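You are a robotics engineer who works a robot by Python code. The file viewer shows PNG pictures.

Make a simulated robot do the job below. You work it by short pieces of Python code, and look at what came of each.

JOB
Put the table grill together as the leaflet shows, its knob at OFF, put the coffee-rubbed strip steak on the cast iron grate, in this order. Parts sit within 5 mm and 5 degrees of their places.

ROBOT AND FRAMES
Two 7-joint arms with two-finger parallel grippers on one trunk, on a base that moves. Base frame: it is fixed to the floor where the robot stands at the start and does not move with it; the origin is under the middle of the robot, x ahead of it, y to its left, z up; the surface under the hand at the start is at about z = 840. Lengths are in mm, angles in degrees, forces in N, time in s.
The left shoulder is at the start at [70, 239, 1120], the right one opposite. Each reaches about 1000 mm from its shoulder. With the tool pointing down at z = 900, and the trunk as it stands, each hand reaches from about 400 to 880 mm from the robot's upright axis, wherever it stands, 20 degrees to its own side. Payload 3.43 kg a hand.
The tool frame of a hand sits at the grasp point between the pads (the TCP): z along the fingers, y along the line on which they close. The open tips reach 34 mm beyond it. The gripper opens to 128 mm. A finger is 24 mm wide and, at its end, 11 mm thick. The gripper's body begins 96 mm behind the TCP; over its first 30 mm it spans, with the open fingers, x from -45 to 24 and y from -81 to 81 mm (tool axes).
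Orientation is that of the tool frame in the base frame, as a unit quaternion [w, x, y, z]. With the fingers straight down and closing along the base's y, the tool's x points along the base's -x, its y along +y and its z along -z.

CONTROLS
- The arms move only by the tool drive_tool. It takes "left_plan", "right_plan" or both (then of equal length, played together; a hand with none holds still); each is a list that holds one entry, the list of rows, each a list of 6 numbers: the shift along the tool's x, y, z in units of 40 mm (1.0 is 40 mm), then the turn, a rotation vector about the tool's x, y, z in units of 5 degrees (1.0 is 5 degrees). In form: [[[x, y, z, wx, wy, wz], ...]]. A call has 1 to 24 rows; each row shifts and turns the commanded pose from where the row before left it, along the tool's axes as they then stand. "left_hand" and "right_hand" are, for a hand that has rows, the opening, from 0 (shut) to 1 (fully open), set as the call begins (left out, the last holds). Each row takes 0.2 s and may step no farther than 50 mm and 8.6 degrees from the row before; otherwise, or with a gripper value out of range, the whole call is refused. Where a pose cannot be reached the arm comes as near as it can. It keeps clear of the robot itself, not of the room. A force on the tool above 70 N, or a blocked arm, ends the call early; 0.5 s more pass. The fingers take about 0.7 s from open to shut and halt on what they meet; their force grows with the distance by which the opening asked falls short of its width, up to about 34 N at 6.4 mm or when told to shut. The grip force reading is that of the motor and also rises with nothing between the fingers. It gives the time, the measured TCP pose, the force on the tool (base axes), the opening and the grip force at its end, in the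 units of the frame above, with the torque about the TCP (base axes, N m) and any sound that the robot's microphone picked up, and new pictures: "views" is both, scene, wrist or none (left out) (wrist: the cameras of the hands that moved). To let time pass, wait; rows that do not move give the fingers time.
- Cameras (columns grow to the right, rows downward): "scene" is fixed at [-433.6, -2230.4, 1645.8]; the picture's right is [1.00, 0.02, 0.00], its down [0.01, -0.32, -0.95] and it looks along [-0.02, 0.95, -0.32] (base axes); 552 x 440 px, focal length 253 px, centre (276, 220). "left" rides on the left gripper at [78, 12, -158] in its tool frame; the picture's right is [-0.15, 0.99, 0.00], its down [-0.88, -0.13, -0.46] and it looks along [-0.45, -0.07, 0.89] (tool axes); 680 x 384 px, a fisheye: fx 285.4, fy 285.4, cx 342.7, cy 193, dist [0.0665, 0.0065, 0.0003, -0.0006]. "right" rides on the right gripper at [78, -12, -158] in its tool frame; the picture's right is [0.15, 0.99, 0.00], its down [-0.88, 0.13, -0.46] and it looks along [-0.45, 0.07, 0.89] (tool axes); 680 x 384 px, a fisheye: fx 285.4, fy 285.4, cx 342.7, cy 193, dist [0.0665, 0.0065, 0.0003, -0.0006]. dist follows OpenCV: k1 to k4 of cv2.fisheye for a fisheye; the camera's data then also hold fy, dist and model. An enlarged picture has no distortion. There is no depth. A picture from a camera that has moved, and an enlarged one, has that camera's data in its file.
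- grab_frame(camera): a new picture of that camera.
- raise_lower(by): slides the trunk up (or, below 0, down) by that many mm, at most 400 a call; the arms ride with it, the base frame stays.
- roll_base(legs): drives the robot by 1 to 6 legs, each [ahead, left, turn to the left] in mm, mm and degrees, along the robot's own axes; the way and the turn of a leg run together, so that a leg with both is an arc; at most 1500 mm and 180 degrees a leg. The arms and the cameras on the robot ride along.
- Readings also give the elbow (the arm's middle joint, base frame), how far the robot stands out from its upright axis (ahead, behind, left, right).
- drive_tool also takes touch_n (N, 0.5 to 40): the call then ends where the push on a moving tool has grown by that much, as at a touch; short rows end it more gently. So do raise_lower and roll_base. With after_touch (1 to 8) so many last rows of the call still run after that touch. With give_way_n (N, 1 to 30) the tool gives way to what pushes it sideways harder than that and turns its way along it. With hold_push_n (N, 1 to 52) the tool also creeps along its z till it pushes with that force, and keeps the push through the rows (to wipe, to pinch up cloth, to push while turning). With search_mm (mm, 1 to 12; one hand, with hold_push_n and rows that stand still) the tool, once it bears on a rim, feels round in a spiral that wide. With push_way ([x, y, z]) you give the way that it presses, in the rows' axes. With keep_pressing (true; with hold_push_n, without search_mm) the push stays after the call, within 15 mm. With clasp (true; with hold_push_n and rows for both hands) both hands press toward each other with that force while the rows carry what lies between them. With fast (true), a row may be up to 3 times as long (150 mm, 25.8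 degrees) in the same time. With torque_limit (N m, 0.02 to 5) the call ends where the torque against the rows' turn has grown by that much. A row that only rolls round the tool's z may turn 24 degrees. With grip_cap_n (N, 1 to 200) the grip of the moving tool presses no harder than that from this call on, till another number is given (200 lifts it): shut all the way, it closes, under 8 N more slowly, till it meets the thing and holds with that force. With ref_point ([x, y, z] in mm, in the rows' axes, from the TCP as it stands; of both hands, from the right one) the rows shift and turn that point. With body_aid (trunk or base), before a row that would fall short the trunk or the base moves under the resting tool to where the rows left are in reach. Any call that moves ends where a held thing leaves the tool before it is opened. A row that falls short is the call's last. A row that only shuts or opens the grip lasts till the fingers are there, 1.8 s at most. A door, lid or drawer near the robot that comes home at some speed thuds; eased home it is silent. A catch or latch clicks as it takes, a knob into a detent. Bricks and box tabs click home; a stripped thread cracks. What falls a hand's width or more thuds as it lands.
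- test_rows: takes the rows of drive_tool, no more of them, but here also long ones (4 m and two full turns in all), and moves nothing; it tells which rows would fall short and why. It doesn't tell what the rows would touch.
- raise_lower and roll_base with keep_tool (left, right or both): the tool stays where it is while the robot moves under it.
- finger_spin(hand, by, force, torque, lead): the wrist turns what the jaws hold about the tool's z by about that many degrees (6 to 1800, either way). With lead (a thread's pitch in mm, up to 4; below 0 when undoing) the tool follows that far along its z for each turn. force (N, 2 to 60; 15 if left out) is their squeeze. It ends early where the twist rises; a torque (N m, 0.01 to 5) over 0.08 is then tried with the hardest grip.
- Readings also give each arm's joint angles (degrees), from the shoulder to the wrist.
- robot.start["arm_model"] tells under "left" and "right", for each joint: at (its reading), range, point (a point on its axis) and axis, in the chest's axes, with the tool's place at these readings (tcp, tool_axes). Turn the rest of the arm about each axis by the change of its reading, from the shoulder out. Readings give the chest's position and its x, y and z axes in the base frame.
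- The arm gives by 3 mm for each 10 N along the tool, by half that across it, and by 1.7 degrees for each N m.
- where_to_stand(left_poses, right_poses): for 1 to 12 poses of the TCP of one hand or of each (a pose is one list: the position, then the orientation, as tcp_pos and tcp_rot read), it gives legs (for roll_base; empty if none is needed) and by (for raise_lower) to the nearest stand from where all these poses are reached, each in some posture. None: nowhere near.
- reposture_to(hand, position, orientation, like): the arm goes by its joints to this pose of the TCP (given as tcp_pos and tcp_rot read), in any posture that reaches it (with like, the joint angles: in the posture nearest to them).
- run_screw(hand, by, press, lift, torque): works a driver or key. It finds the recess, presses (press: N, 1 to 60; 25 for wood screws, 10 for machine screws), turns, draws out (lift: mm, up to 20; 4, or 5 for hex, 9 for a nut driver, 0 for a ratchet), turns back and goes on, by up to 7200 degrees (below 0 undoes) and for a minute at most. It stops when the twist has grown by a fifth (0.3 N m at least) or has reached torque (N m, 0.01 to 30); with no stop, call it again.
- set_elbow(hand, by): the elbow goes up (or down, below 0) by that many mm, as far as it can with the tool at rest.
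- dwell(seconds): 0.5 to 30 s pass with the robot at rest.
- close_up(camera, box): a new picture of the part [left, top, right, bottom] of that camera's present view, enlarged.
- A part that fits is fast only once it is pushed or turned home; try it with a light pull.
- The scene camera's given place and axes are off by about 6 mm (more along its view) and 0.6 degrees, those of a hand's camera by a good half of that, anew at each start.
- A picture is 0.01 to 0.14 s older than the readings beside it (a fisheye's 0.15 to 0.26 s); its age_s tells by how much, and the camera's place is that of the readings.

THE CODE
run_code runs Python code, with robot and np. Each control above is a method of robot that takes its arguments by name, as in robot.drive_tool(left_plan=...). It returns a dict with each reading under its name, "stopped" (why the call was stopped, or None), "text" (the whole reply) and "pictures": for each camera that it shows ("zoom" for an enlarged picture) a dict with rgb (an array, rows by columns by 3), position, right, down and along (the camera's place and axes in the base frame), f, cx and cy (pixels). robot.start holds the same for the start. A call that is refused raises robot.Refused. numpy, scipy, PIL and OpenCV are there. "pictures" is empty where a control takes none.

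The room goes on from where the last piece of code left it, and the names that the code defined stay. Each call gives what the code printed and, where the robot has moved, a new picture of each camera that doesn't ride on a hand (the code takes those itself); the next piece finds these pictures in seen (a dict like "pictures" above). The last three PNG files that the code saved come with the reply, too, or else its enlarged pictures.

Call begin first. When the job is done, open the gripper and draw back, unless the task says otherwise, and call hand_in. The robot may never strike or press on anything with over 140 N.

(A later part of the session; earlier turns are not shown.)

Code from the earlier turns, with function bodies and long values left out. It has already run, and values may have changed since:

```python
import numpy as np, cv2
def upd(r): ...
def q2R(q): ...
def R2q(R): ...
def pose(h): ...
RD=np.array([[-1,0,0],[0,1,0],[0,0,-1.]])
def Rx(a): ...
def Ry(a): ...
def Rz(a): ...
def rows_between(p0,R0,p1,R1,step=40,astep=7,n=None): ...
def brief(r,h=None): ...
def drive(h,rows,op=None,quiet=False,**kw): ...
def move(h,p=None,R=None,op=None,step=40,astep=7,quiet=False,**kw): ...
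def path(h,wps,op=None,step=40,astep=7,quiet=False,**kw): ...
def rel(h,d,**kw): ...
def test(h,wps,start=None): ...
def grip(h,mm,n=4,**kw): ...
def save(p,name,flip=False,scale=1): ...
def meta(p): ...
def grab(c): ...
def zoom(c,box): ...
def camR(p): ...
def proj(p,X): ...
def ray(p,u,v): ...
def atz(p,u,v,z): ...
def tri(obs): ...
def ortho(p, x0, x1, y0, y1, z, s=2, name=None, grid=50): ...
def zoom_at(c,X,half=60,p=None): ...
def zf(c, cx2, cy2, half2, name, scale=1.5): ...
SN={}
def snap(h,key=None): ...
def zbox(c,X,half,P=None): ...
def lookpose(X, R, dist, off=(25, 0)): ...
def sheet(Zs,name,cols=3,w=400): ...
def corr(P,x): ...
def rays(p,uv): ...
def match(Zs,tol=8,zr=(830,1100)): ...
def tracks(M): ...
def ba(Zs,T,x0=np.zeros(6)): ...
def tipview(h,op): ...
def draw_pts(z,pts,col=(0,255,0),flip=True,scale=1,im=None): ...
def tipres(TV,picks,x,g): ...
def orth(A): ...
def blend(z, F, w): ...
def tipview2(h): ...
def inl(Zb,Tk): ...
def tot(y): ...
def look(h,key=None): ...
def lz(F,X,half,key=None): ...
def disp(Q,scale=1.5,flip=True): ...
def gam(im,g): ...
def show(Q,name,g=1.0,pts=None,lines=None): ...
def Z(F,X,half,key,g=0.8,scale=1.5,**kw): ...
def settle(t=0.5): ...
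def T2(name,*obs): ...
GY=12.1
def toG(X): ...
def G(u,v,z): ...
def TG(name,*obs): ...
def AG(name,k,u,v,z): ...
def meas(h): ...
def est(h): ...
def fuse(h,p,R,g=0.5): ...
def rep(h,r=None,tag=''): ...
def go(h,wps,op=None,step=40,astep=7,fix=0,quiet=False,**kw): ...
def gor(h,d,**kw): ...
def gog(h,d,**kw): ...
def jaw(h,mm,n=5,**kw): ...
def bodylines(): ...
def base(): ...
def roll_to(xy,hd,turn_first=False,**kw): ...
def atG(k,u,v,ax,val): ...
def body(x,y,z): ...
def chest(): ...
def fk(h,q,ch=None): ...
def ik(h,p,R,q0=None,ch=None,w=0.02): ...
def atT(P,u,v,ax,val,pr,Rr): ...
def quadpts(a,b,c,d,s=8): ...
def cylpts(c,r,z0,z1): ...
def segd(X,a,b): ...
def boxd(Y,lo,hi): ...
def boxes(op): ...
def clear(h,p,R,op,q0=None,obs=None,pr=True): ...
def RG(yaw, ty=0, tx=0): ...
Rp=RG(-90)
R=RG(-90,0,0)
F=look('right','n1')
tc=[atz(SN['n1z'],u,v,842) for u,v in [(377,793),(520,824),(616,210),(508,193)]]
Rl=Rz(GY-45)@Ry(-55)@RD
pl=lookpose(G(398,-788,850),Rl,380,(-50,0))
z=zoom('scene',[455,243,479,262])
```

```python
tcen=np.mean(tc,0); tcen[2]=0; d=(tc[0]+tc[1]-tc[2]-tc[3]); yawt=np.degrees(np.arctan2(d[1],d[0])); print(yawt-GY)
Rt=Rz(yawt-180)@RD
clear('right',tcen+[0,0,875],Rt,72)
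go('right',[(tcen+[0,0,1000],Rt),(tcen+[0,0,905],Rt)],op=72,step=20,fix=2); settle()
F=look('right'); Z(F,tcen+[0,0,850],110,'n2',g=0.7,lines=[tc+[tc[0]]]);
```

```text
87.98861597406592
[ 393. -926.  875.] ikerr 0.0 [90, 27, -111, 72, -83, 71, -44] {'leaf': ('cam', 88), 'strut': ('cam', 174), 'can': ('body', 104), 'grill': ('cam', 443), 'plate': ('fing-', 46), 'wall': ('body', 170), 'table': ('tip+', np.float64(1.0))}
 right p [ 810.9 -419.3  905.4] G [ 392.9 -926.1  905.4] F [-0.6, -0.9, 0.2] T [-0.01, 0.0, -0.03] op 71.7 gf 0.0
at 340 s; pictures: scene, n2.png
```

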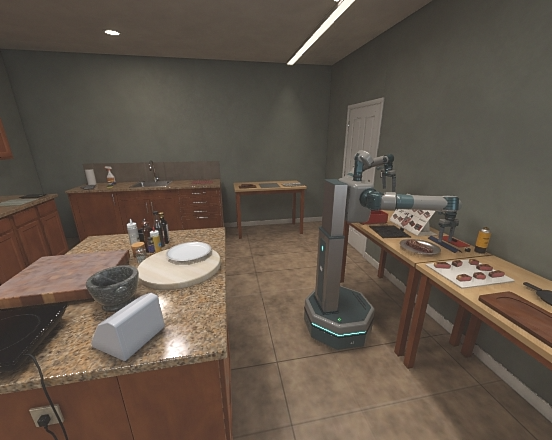

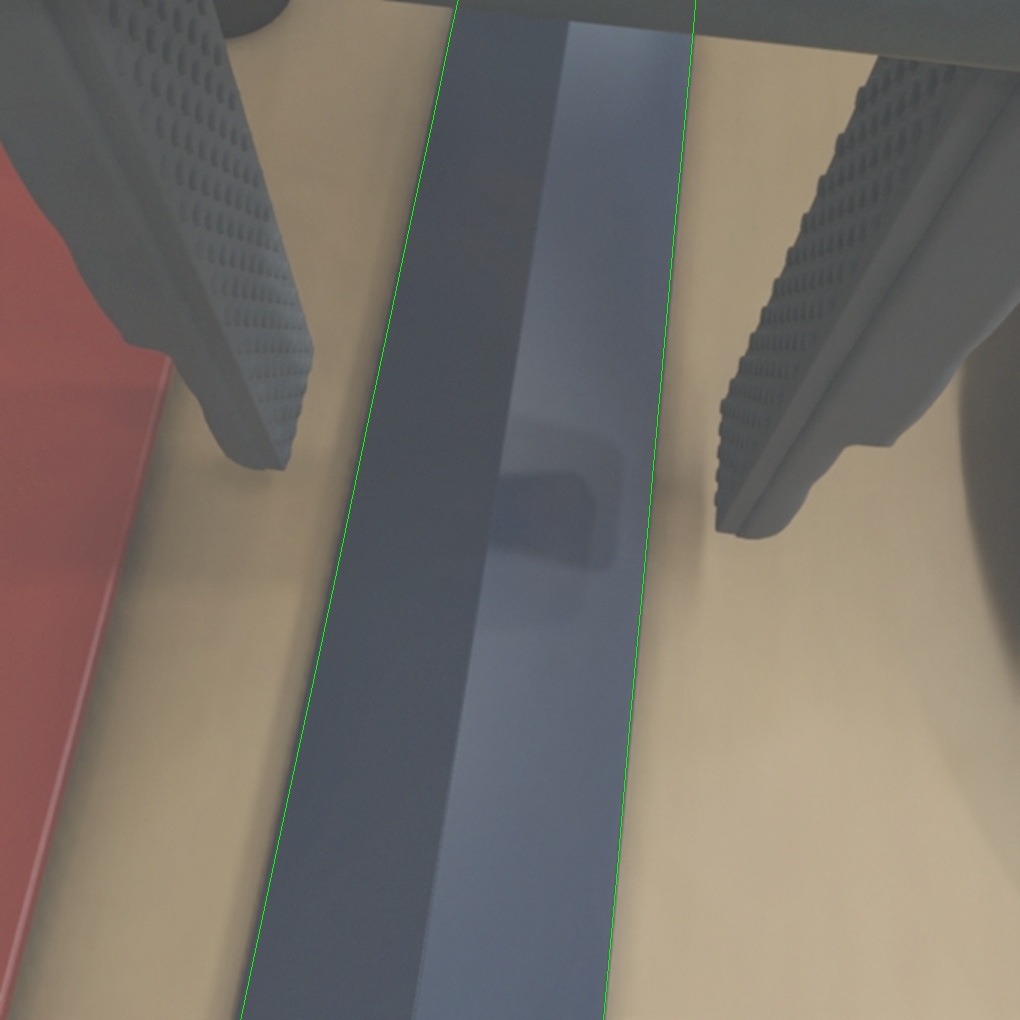

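```python
go('right',(tcen+[0,0,881],Rt),step=5,touch_n=3)
r=go('right',(tcen+[0,0,870],Rt),step=1,touch_n=2.5)
r=settle(); rep('right',r)
jaw('right',0,n=8,grip_cap_n=16)
r=settle(); rep('right',r); pgr,Rgr=est('right')
gor('right',[0,0,12],step=2); r=settle(1); rep('right',r)
F=look('right'); Z(F,tcen+[0,0,860],80,'n3',g=0.7)
z=zoom('scene',[432,225,476,260]);save(z,'b.png',scale=2)
```

```text
right p [ 811.2 -419.7  880.9] G [ 393.2 -926.6  880.9] F [0.3, 0.2, 0.0] T [-0.01, -0.02, 0.01] op 71.7 gf 0.1
 right p [ 810.6 -420.6  874.2] G [ 392.4 -927.3  874.2] F [0.0, -0.6, 0.2] T [0.0, 0.04, 0.01] op 71.7 gf 0.0
   STOPPED: stopped in row 9 (right hand): the force on the tool changed by as much as was asked; the commanded pose now lies on the row's line, as far along as the tool got
   >> stopped in row 9 (right hand): the force on the tool changed by as much as was asked; the commanded pose now lies on the row's line, as far along as the tool got
 right p [ 810.6 -420.6  874.2] G [ 392.4 -927.3  874.2] F [-0.1, 0.2, -0.6] T [0.0, -0.01, 0.01] op 71.7 gf 0.0
jaw right p [ 810.7 -420.5  874.4] G [ 392.4 -927.3  874.4] F [-0.4, 0.7, -0.4] T [0.02, -0.04, 0.03] op 57.9 gf 14.8
 right p [ 810.7 -420.5  874.4] G [ 392.4 -927.3  874.4] F [0.0, -0.1, 0.5] T [0.02, -0.04, 0.04] op 57.9 gf 14.4
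 right p [ 810.7 -420.   885.7] G [ 392.5 -926.8  885.7] F [-0.8, 0.3, -1.8] T [0.04, -0.03, 0.04] op 57.9 gf 14.4
 right p [ 810.7 -420.   885.7] G [ 392.5 -926.8  885.7] F [0.2, 0.1, -1.9] T [0.0, 0.02, 0.0] op 57.9 gf 14.3
at 350 s; pictures: scene, n3.png, b.png
```

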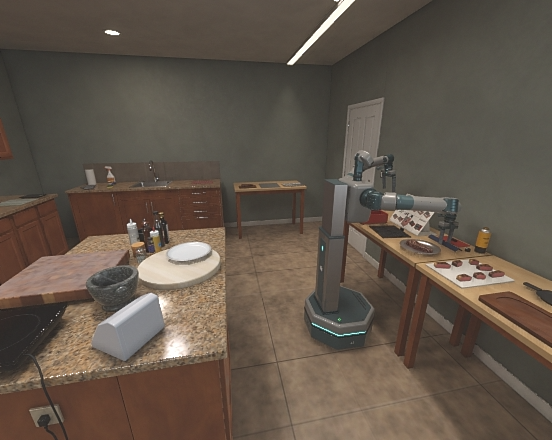

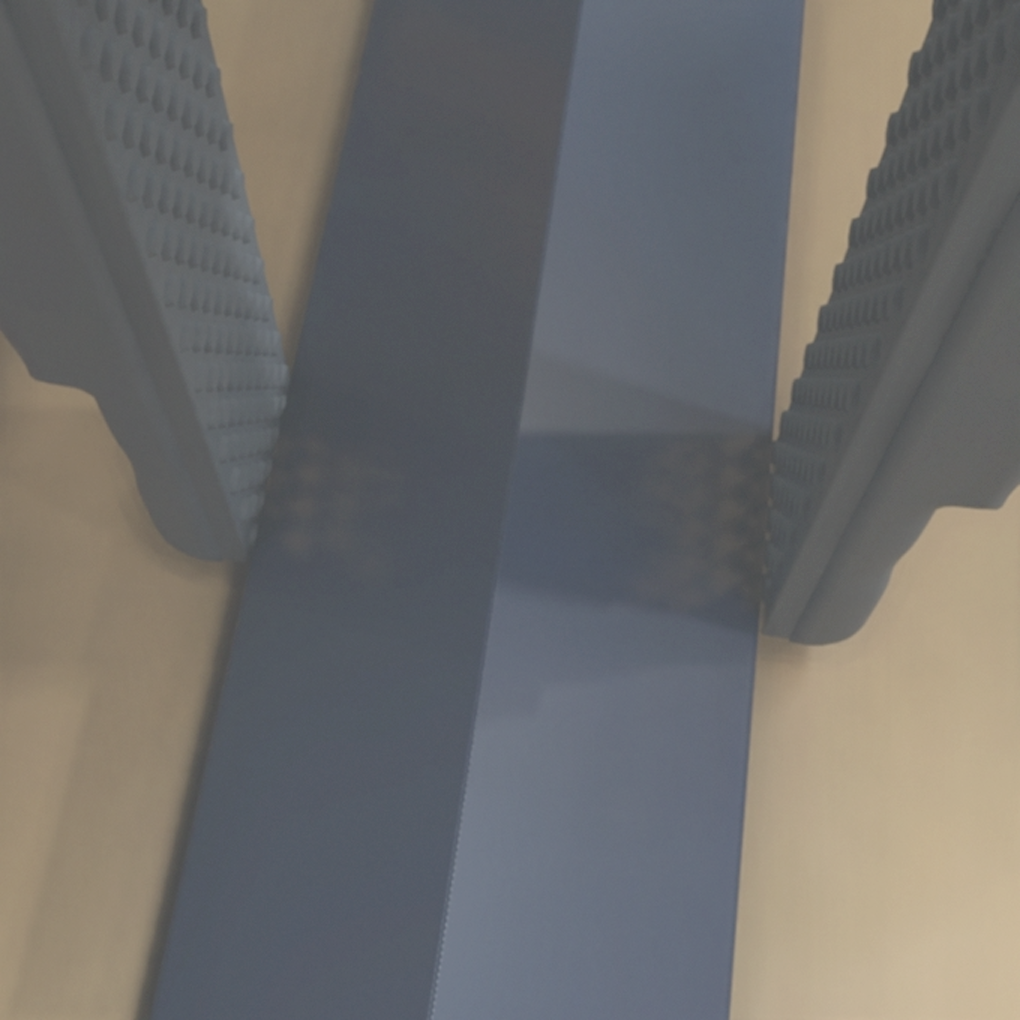

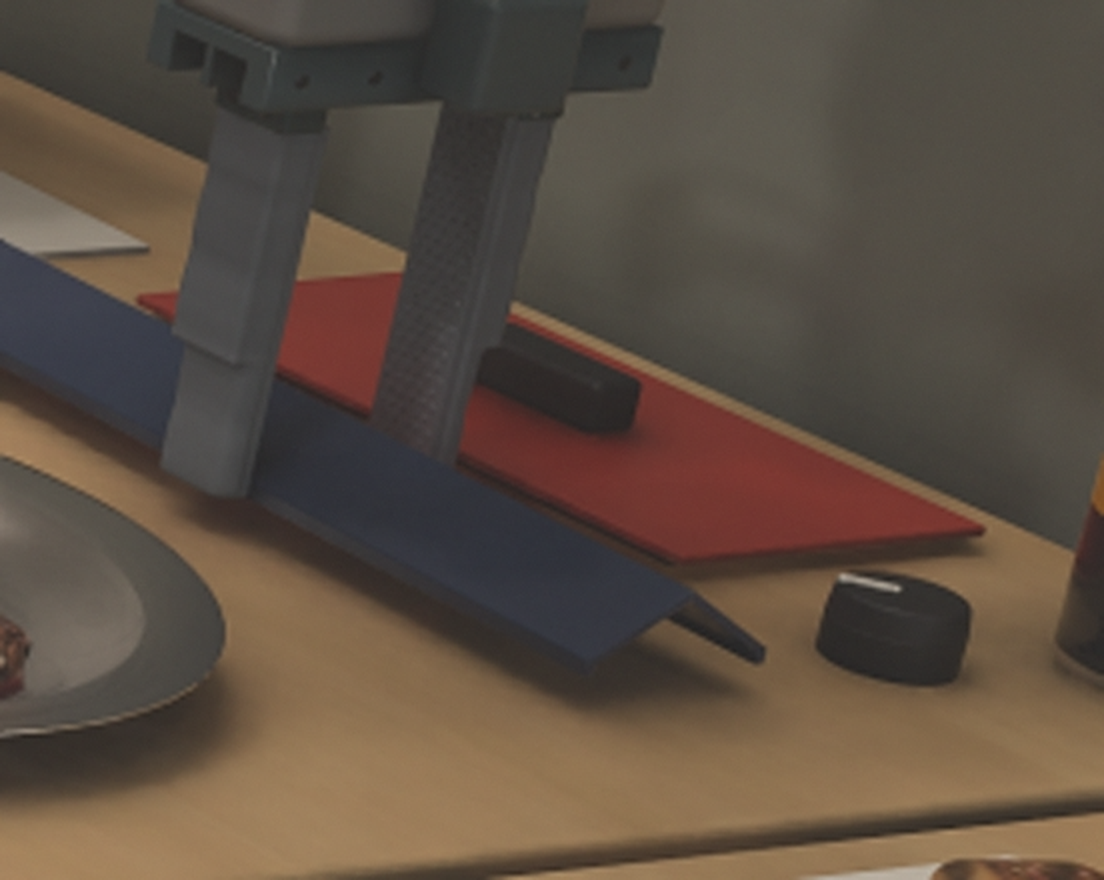

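```python
F0=look('right'); z0=lz(F0,tcen+[0,0,855],45)
jaw('right',0,n=5,grip_cap_n=26); settle(1)
F1=look('right'); z1=lz(F1,tcen+[0,0,855],45)
r=settle(8); rep('right',r)
F2=look('right'); z2=lz(F2,tcen+[0,0,855],45)
sheet([z0,z1,z2],'a.png',cols=3,w=500)
```

```text
jaw right p [ 810.7 -420.1  886. ] G [ 392.6 -926.8  886. ] F [0.1, 0.2, -1.8] T [-0.01, -0.01, 0.02] op 57.6 gf 27.2
 right p [ 810.7 -420.1  886. ] G [ 392.6 -926.8  886. ] F [0.3, 0.9, -2.0] T [0.05, 0.0, -0.02] op 57.6 gf 26.4
at 360 s; pictures: scene, a.png
```

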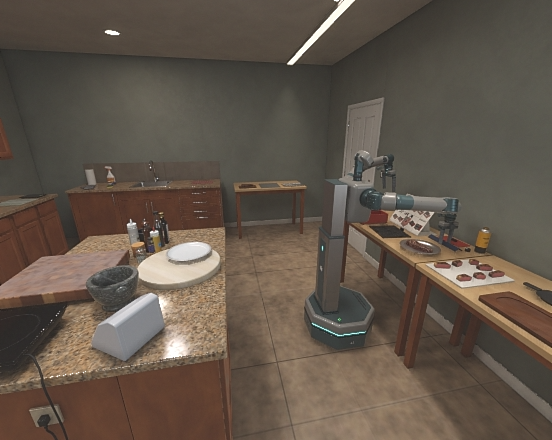

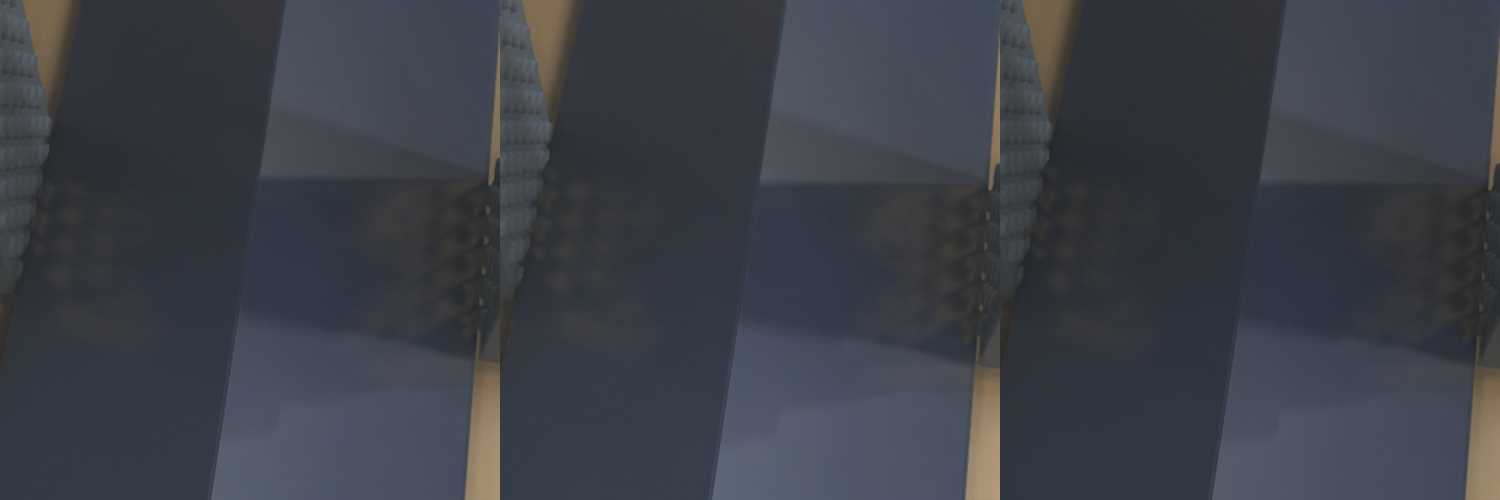

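```python
TT=Rgr.T@(tcen+[0,0,840]-pgr); print(TT)
go('right',[(tcen+[0,0,1000],Rt),(G(240,-930,1020),RG(-90))],step=15)
roll_to(G(-430,-230,0),GY)
ptent=G(130.5,-149.3,896+34.3)-Rp@np.array([TT[0],0,0])
go('right',(ptent+[0,0,50],Rp),step=15,fix=2)
Rl=Rz(GY-10)@Ry(-22)@RD; pl=G(45,-25,1185)
go('left',(pl,Rl),step=25); settle()
F=look('left')
Z(F,G(130,-148,910),130,'n4',g=0.7,lines=bodylines());Z(F,G(130,-25,930),45,'n4l',g=0.6);Z(F,G(130,-275,930),45,'n4r',g=0.6);
```

```text
[ 1.28  0.62 34.41]
 right p [ 662.5 -455.5 1020. ] G [ 240.3 -930.4 1020. ] F [0.3, 0.7, -1.5] T [0.01, 0.01, -0.02] op 57.6 gf 26.9
base [-135.9   84.    11.7] G [-427.37 -235.53    0.  ]
 left p [ 283.3  417.7 1220.3] G [  52.4    2.9 1220.3] F [0.4, 0.0, 1.0] T [-0.02, 0.0, 0.03] op 128.1 gf 0.0
 right p [ 458.5   -1.9 1019.9] G [ 135.9 -444.1 1019.9] F [0.2, 0.0, -1.8] T [-0.02, 0.03, 0.01] op 57.6 gf 26.8
 right p [392.3 284.3 980.3] G [ 131.  -150.4  980.3] F [-0.1, 0.1, -2.3] T [0.02, 0.02, 0.0] op 57.6 gf 26.3
 left p [ 281.6  389.  1185. ] G [  44.8  -24.8 1185. ] F [-0.1, 0.4, 0.2] T [0.01, -0.02, -0.03] op 128.1 gf 0.0
at 374 s; pictures: scene, n4.png, n4l.png, n4r.png
```

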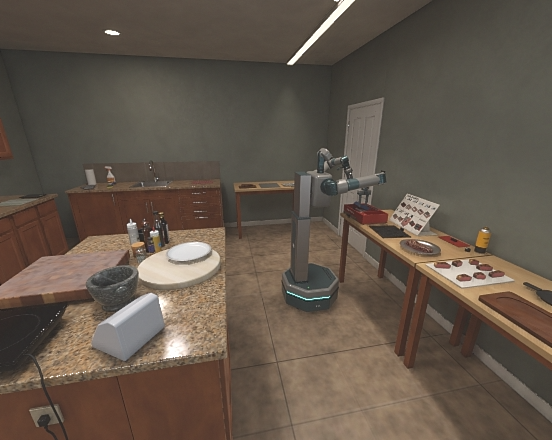

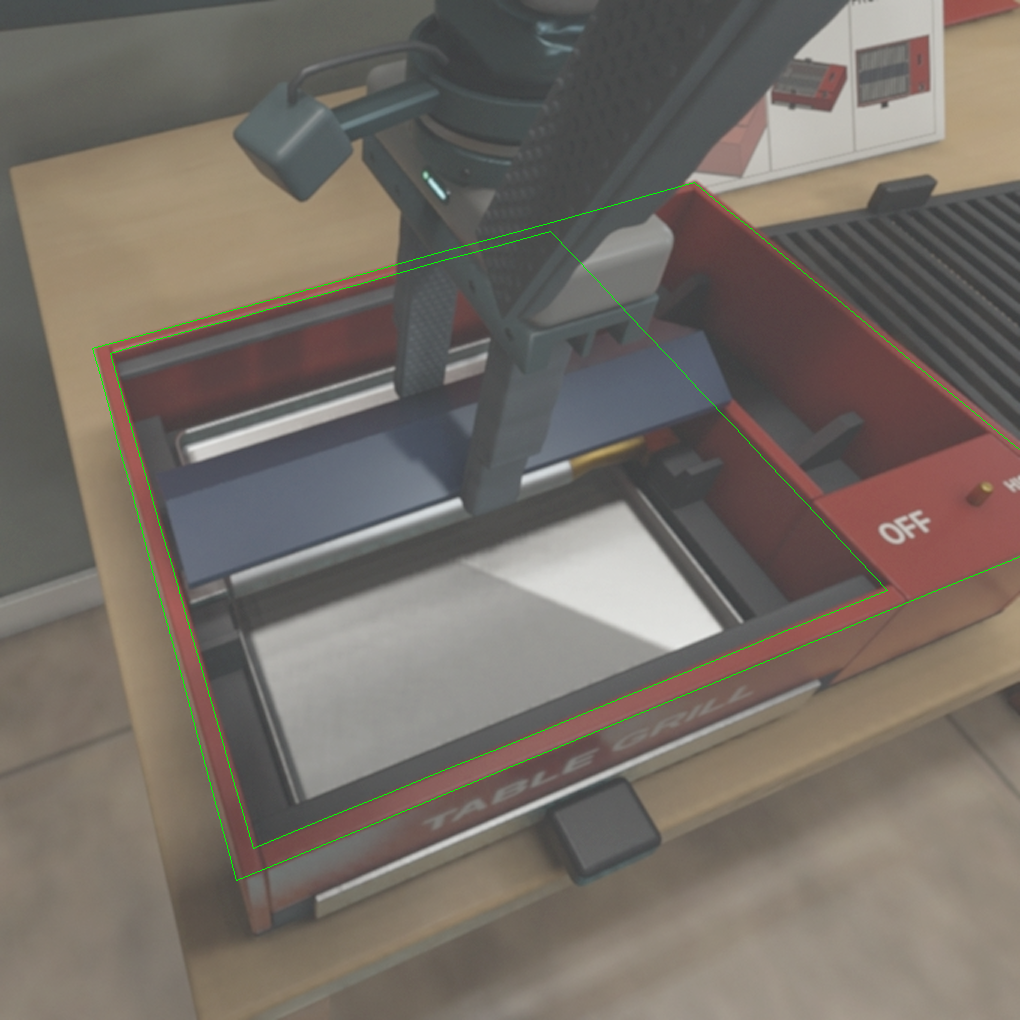

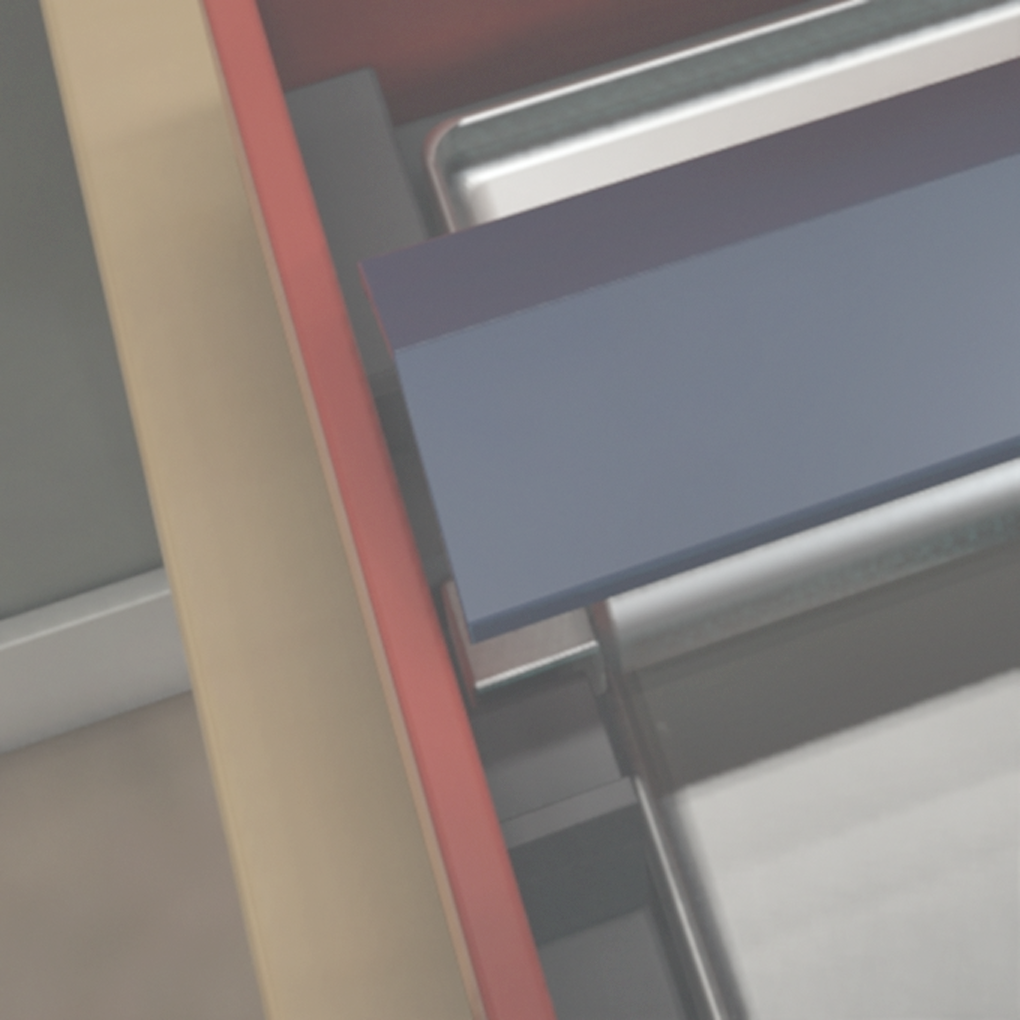

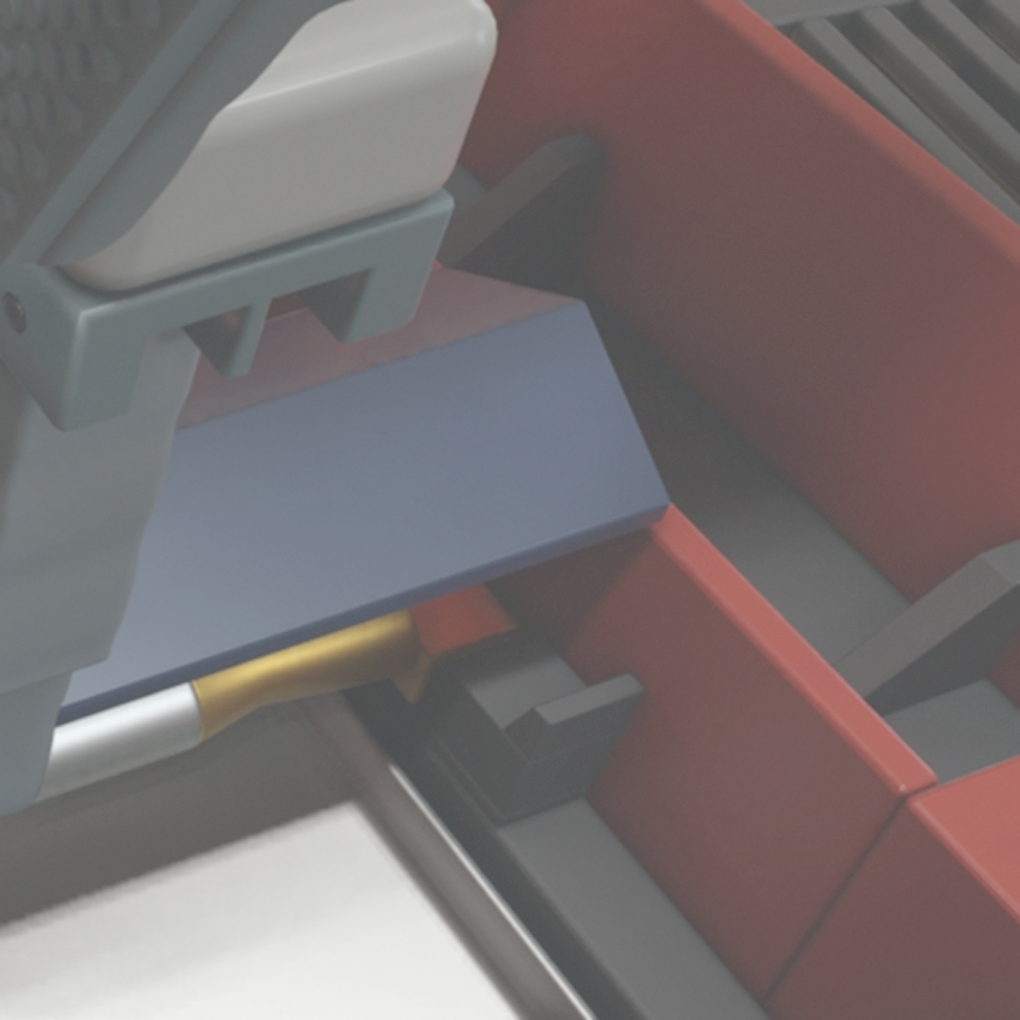

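```python
zb=946
AG('tent L front bottom','n4l',474,644,zb);AG('tent L back top','n4l',360,263,zb+4);AG('ridge L','n4l',396,352,zb+21)
for u,v in [(258,0),(445,640),(553,1015)]: AG('wall inner','n4l',u,v,936)
AG('ear top back','n4l',629,777,908)
AG('tent R front top','n4r',669,503,zb+4);AG('ridge R','n4r',582,302,zb+21)
for u,v in [(653,528),(903,795)]: AG('divider left','n4r',u,v,936)
AG('R ear top back','n4r',535,708,908);AG('R ear top back wall','n4r',629,673,908)
```

```text
tent L front bottom [101.2 -12.5 946. ]
tent L back top [158.8 -12.3 950. ]
ridge L [132.3 -12.6 967. ]
wall inner [221.9  -9.5 936. ]
wall inner [108.2  -9.5 936. ]
wall inner [ 58.6  -9.4 936. ]
ear top back [ 95.4 -29.4 908. ]
tent R front top [ 102.3 -287.5  950. ]
ridge R [ 132.8 -289.7  967. ]
divider left [ 106.3 -293.   936. ]
divider left [  51.6 -292.5  936. ]
R ear top back [  96.4 -270.6  908. ]
R ear top back wall [  96.7 -290.3  908. ]
at 374 s; pictures: none, as the robot has not moved
```

```python
gog('right',[0,0.5,0]); p,R=est('right')
r=go('right',(np.r_[p[:2],950],Rp),step=3,touch_n=2.5)
if not r['stopped']:
    r=go('right',(np.r_[p[:2],926],Rp),step=1.5,touch_n=2.5)
settle()
F=look('left'); Z(F,G(130,-25,905),35,'n5l',g=0.6);Z(F,G(130,-275,905),35,'n5r',g=0.6);
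```

```text
right p [392.5 284.9 980. ] G [ 131.4 -149.9  980. ] F [-0.7, 0.9, -2.7] T [0.0, 0.01, 0.0] op 57.6 gf 26.5
 right p [393.1 284.5 949.7] G [ 131.9 -150.3  949.7] F [0.4, -0.1, -2.8] T [0.04, -0.01, 0.0] op 57.6 gf 26.6
 right p [393.2 284.8 934.4] G [ 132.1 -150.1  934.4] F [-0.2, -0.7, -2.1] T [-0.03, 0.01, 0.0] op 57.6 gf 26.7
   STOPPED: stopped in row 13 (right hand): the force on the tool changed by as much as was asked; the commanded pose now lies on the row's line, as far along as the tool got
   >> stopped in row 13 (right hand): the force on the tool changed by as much as was asked; the commanded pose now lies on the row's line, as far along as the tool got
at 381 s; pictures: scene, n5l.png, n5r.png
```

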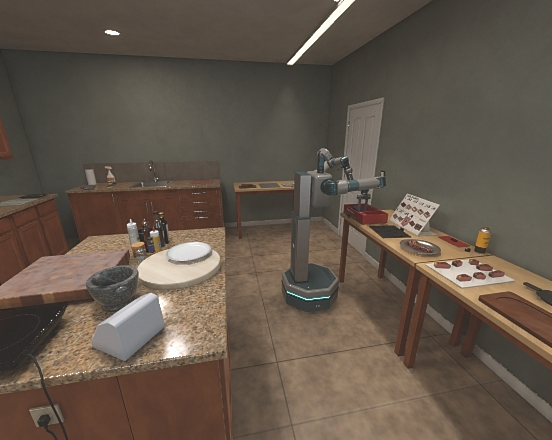

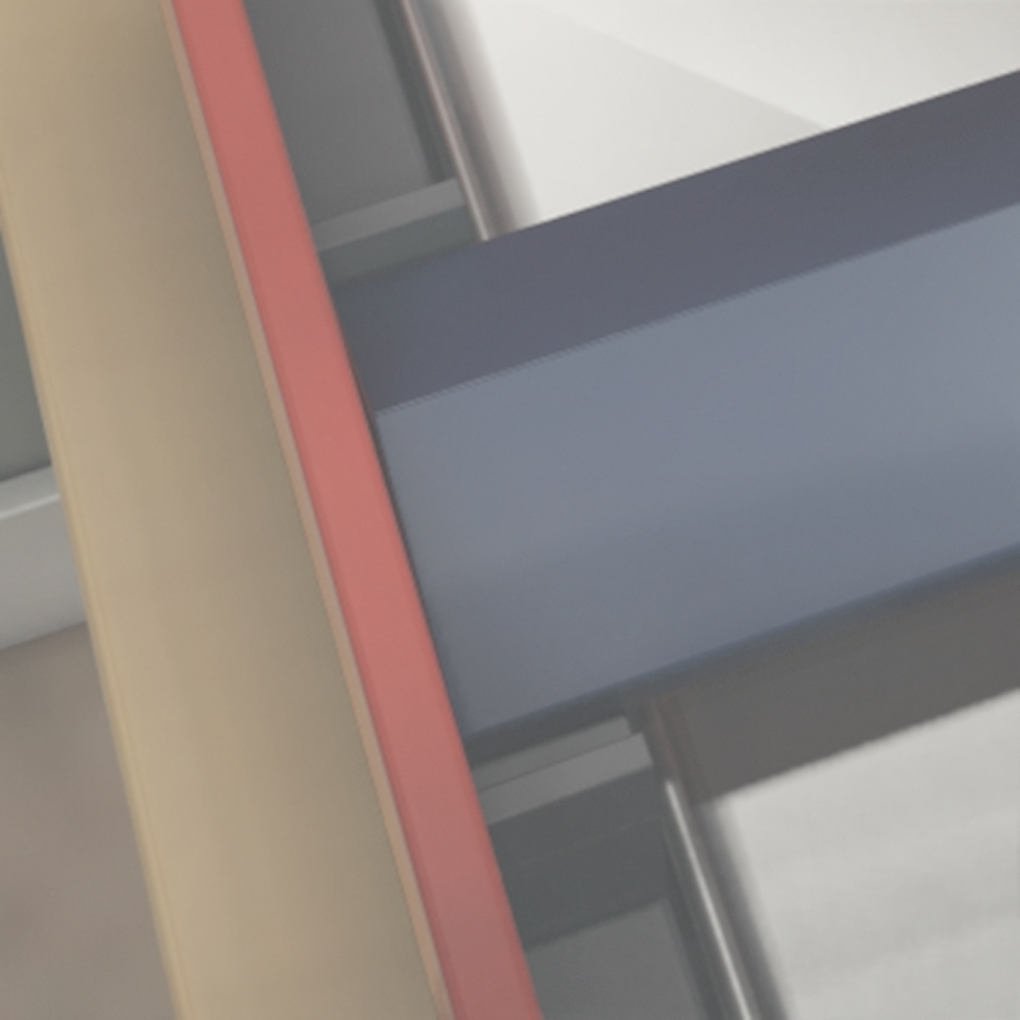

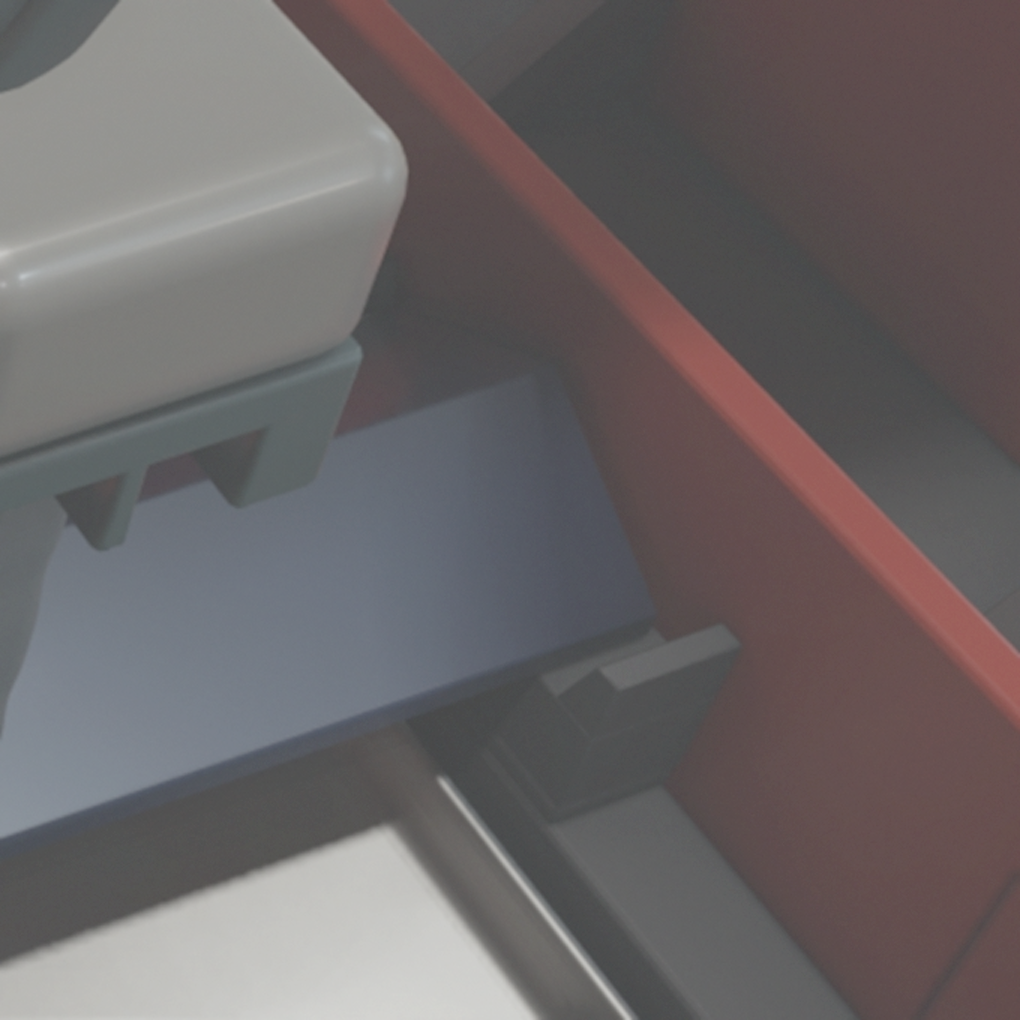

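```python
gog('right',[-2,0,0]); p,R=est('right')
r=go('right',(np.r_[p[:2],926],Rp),step=1,touch_n=3)
settle()
F=look('left'); Z(F,G(130,-25,905),35,'n5l',g=0.6);Z(F,G(130,-275,905),35,'n5r',g=0.6);
```

```text
right p [391.8 284.4 934.4] G [ 130.6 -150.2  934.4] F [0.6, 0.6, -1.3] T [0.0, -0.02, 0.01] op 57.6 gf 26.5
 right p [392.  284.8 932.7] G [ 130.9 -149.9  932.7] F [0.1, -0.8, 0.8] T [-0.07, 0.02, -0.01] op 57.6 gf 26.6
   STOPPED: stopped in row 5 (right hand): the force on the tool changed by as much as was asked; the commanded pose now lies on the row's line, as far along as the tool got
   >> stopped in row 5 (right hand): the force on the tool changed by as much as was asked; the commanded pose now lies on the row's line, as far along as the tool got
at 384 s; pictures: scene, n5l.png, n5r.png
```

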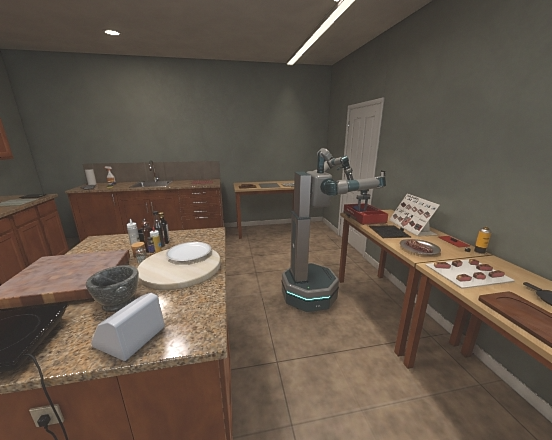

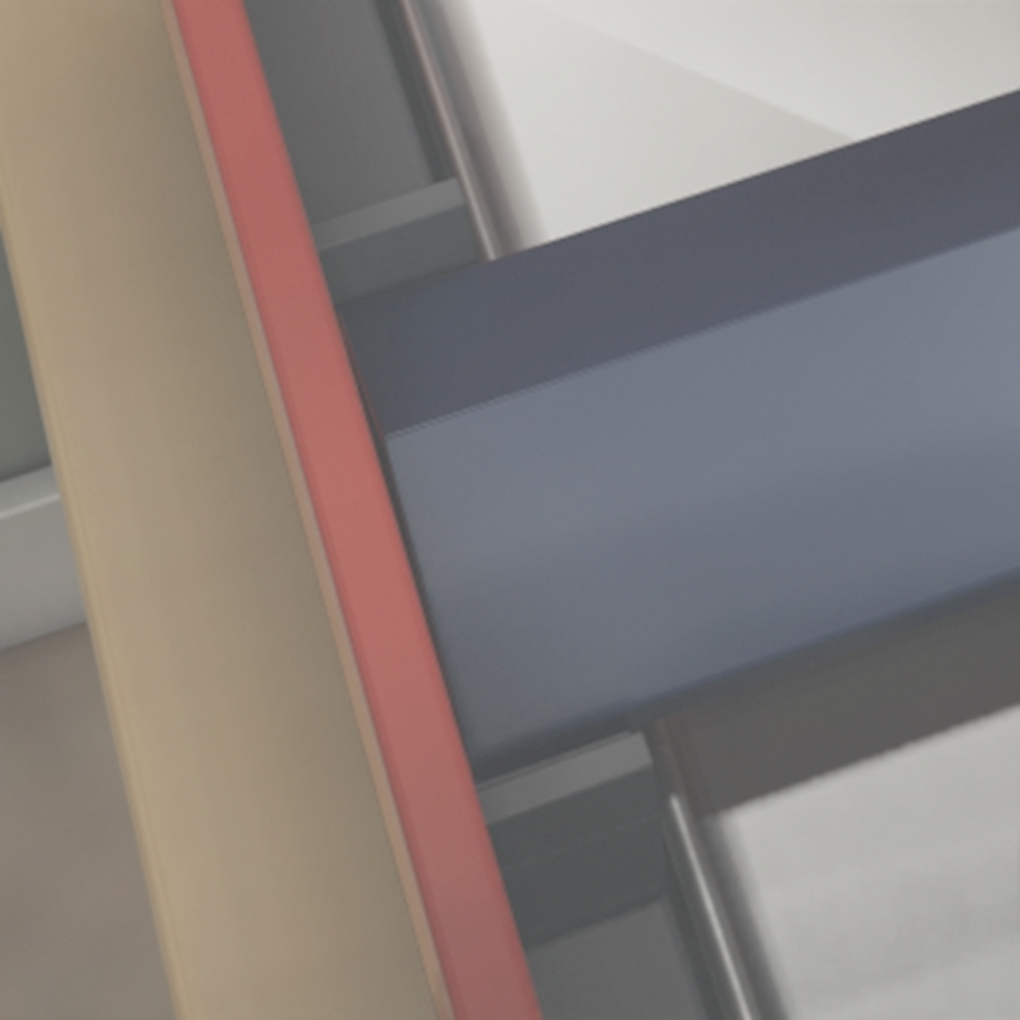

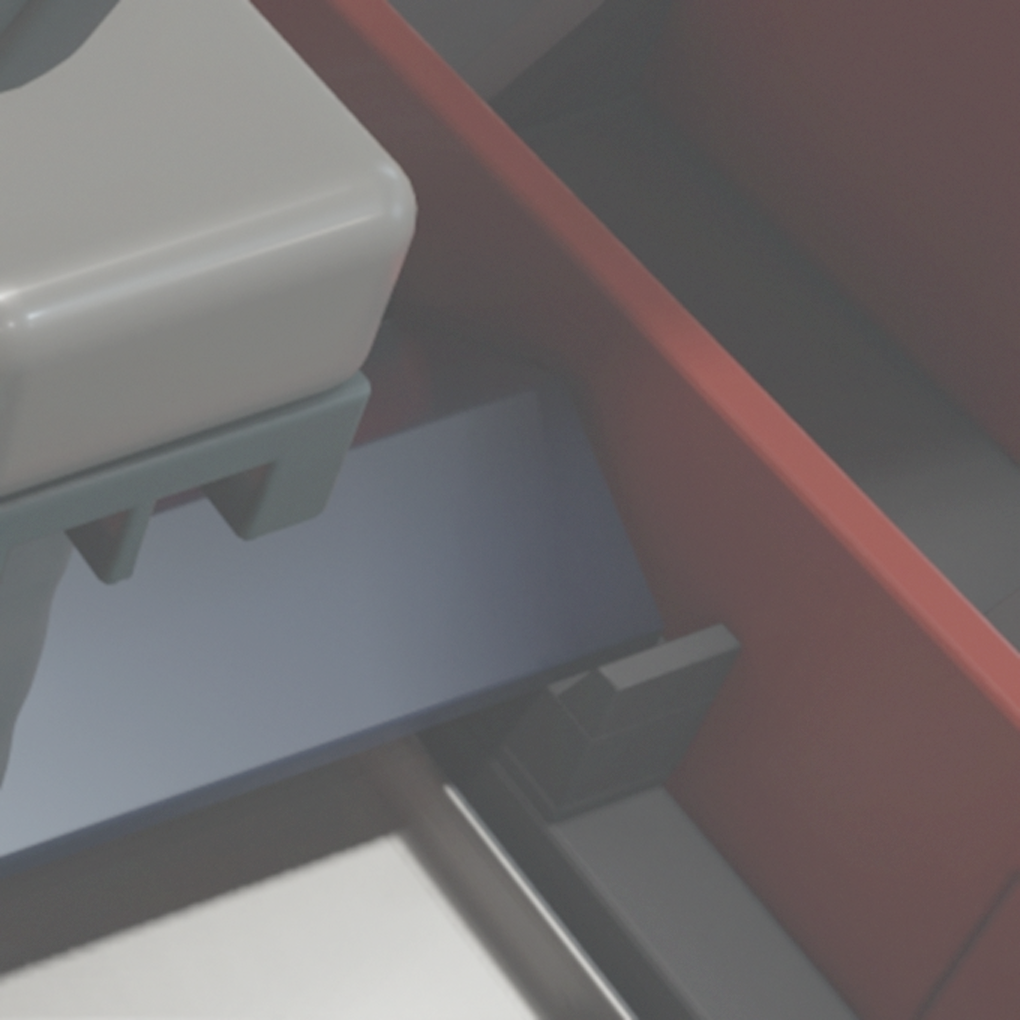

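```python
gog('right',[-0.9,0,-0.3])
jaw('right',76,n=5,grip_cap_n=200)
gor('right',[0,0,60],step=10)
go('right',(G(130,-330,1100),RG(-90)),op=110,step=25)
go('right',(G(100,-420,1150),RG(-20,10,0)),op=128,step=25); settle()
F=look('left'); Z(F,G(130,-148,900),110,'n6',g=0.7);Z(F,G(130,-275,905),35,'n6r',g=0.55)
F=look('right'); Z(F,G(130,-25,905),30,'n6l',g=0.55);
```

```text
right p [390.5 284.4 932.3] G [ 129.3 -150.   932.3] F [-0.2, 0.4, 0.8] T [-0.18, 0.02, 0.06] op 57.6 gf 27.2
jaw right p [390.2 284.3 932.3] G [ 129.1 -149.9  932.3] F [-0.4, 0.1, 0.5] T [-0.01, -0.01, 0.02] op 75.8 gf 0.0
 right p [389.8 284.5 992.5] G [ 128.7 -149.7  992.5] F [0.4, 0.2, -0.2] T [0.02, -0.03, 0.02] op 75.8 gf 0.0
 right p [ 429.3  108.  1099.9] G [ 130.3 -330.5 1099.9] F [-0.4, 0.3, 0.4] T [-0.03, 0.01, 0.02] op 109.6 gf 0.1
 right p [ 418.9   14.3 1149.4] G [ 100.4 -420.  1149.4] F [1.1, 0.1, -0.1] T [0.04, 0.03, -0.01] op 127.4 gf 0.0
at 393 s; pictures: scene, n6.png, n6r.png, n6l.png
```

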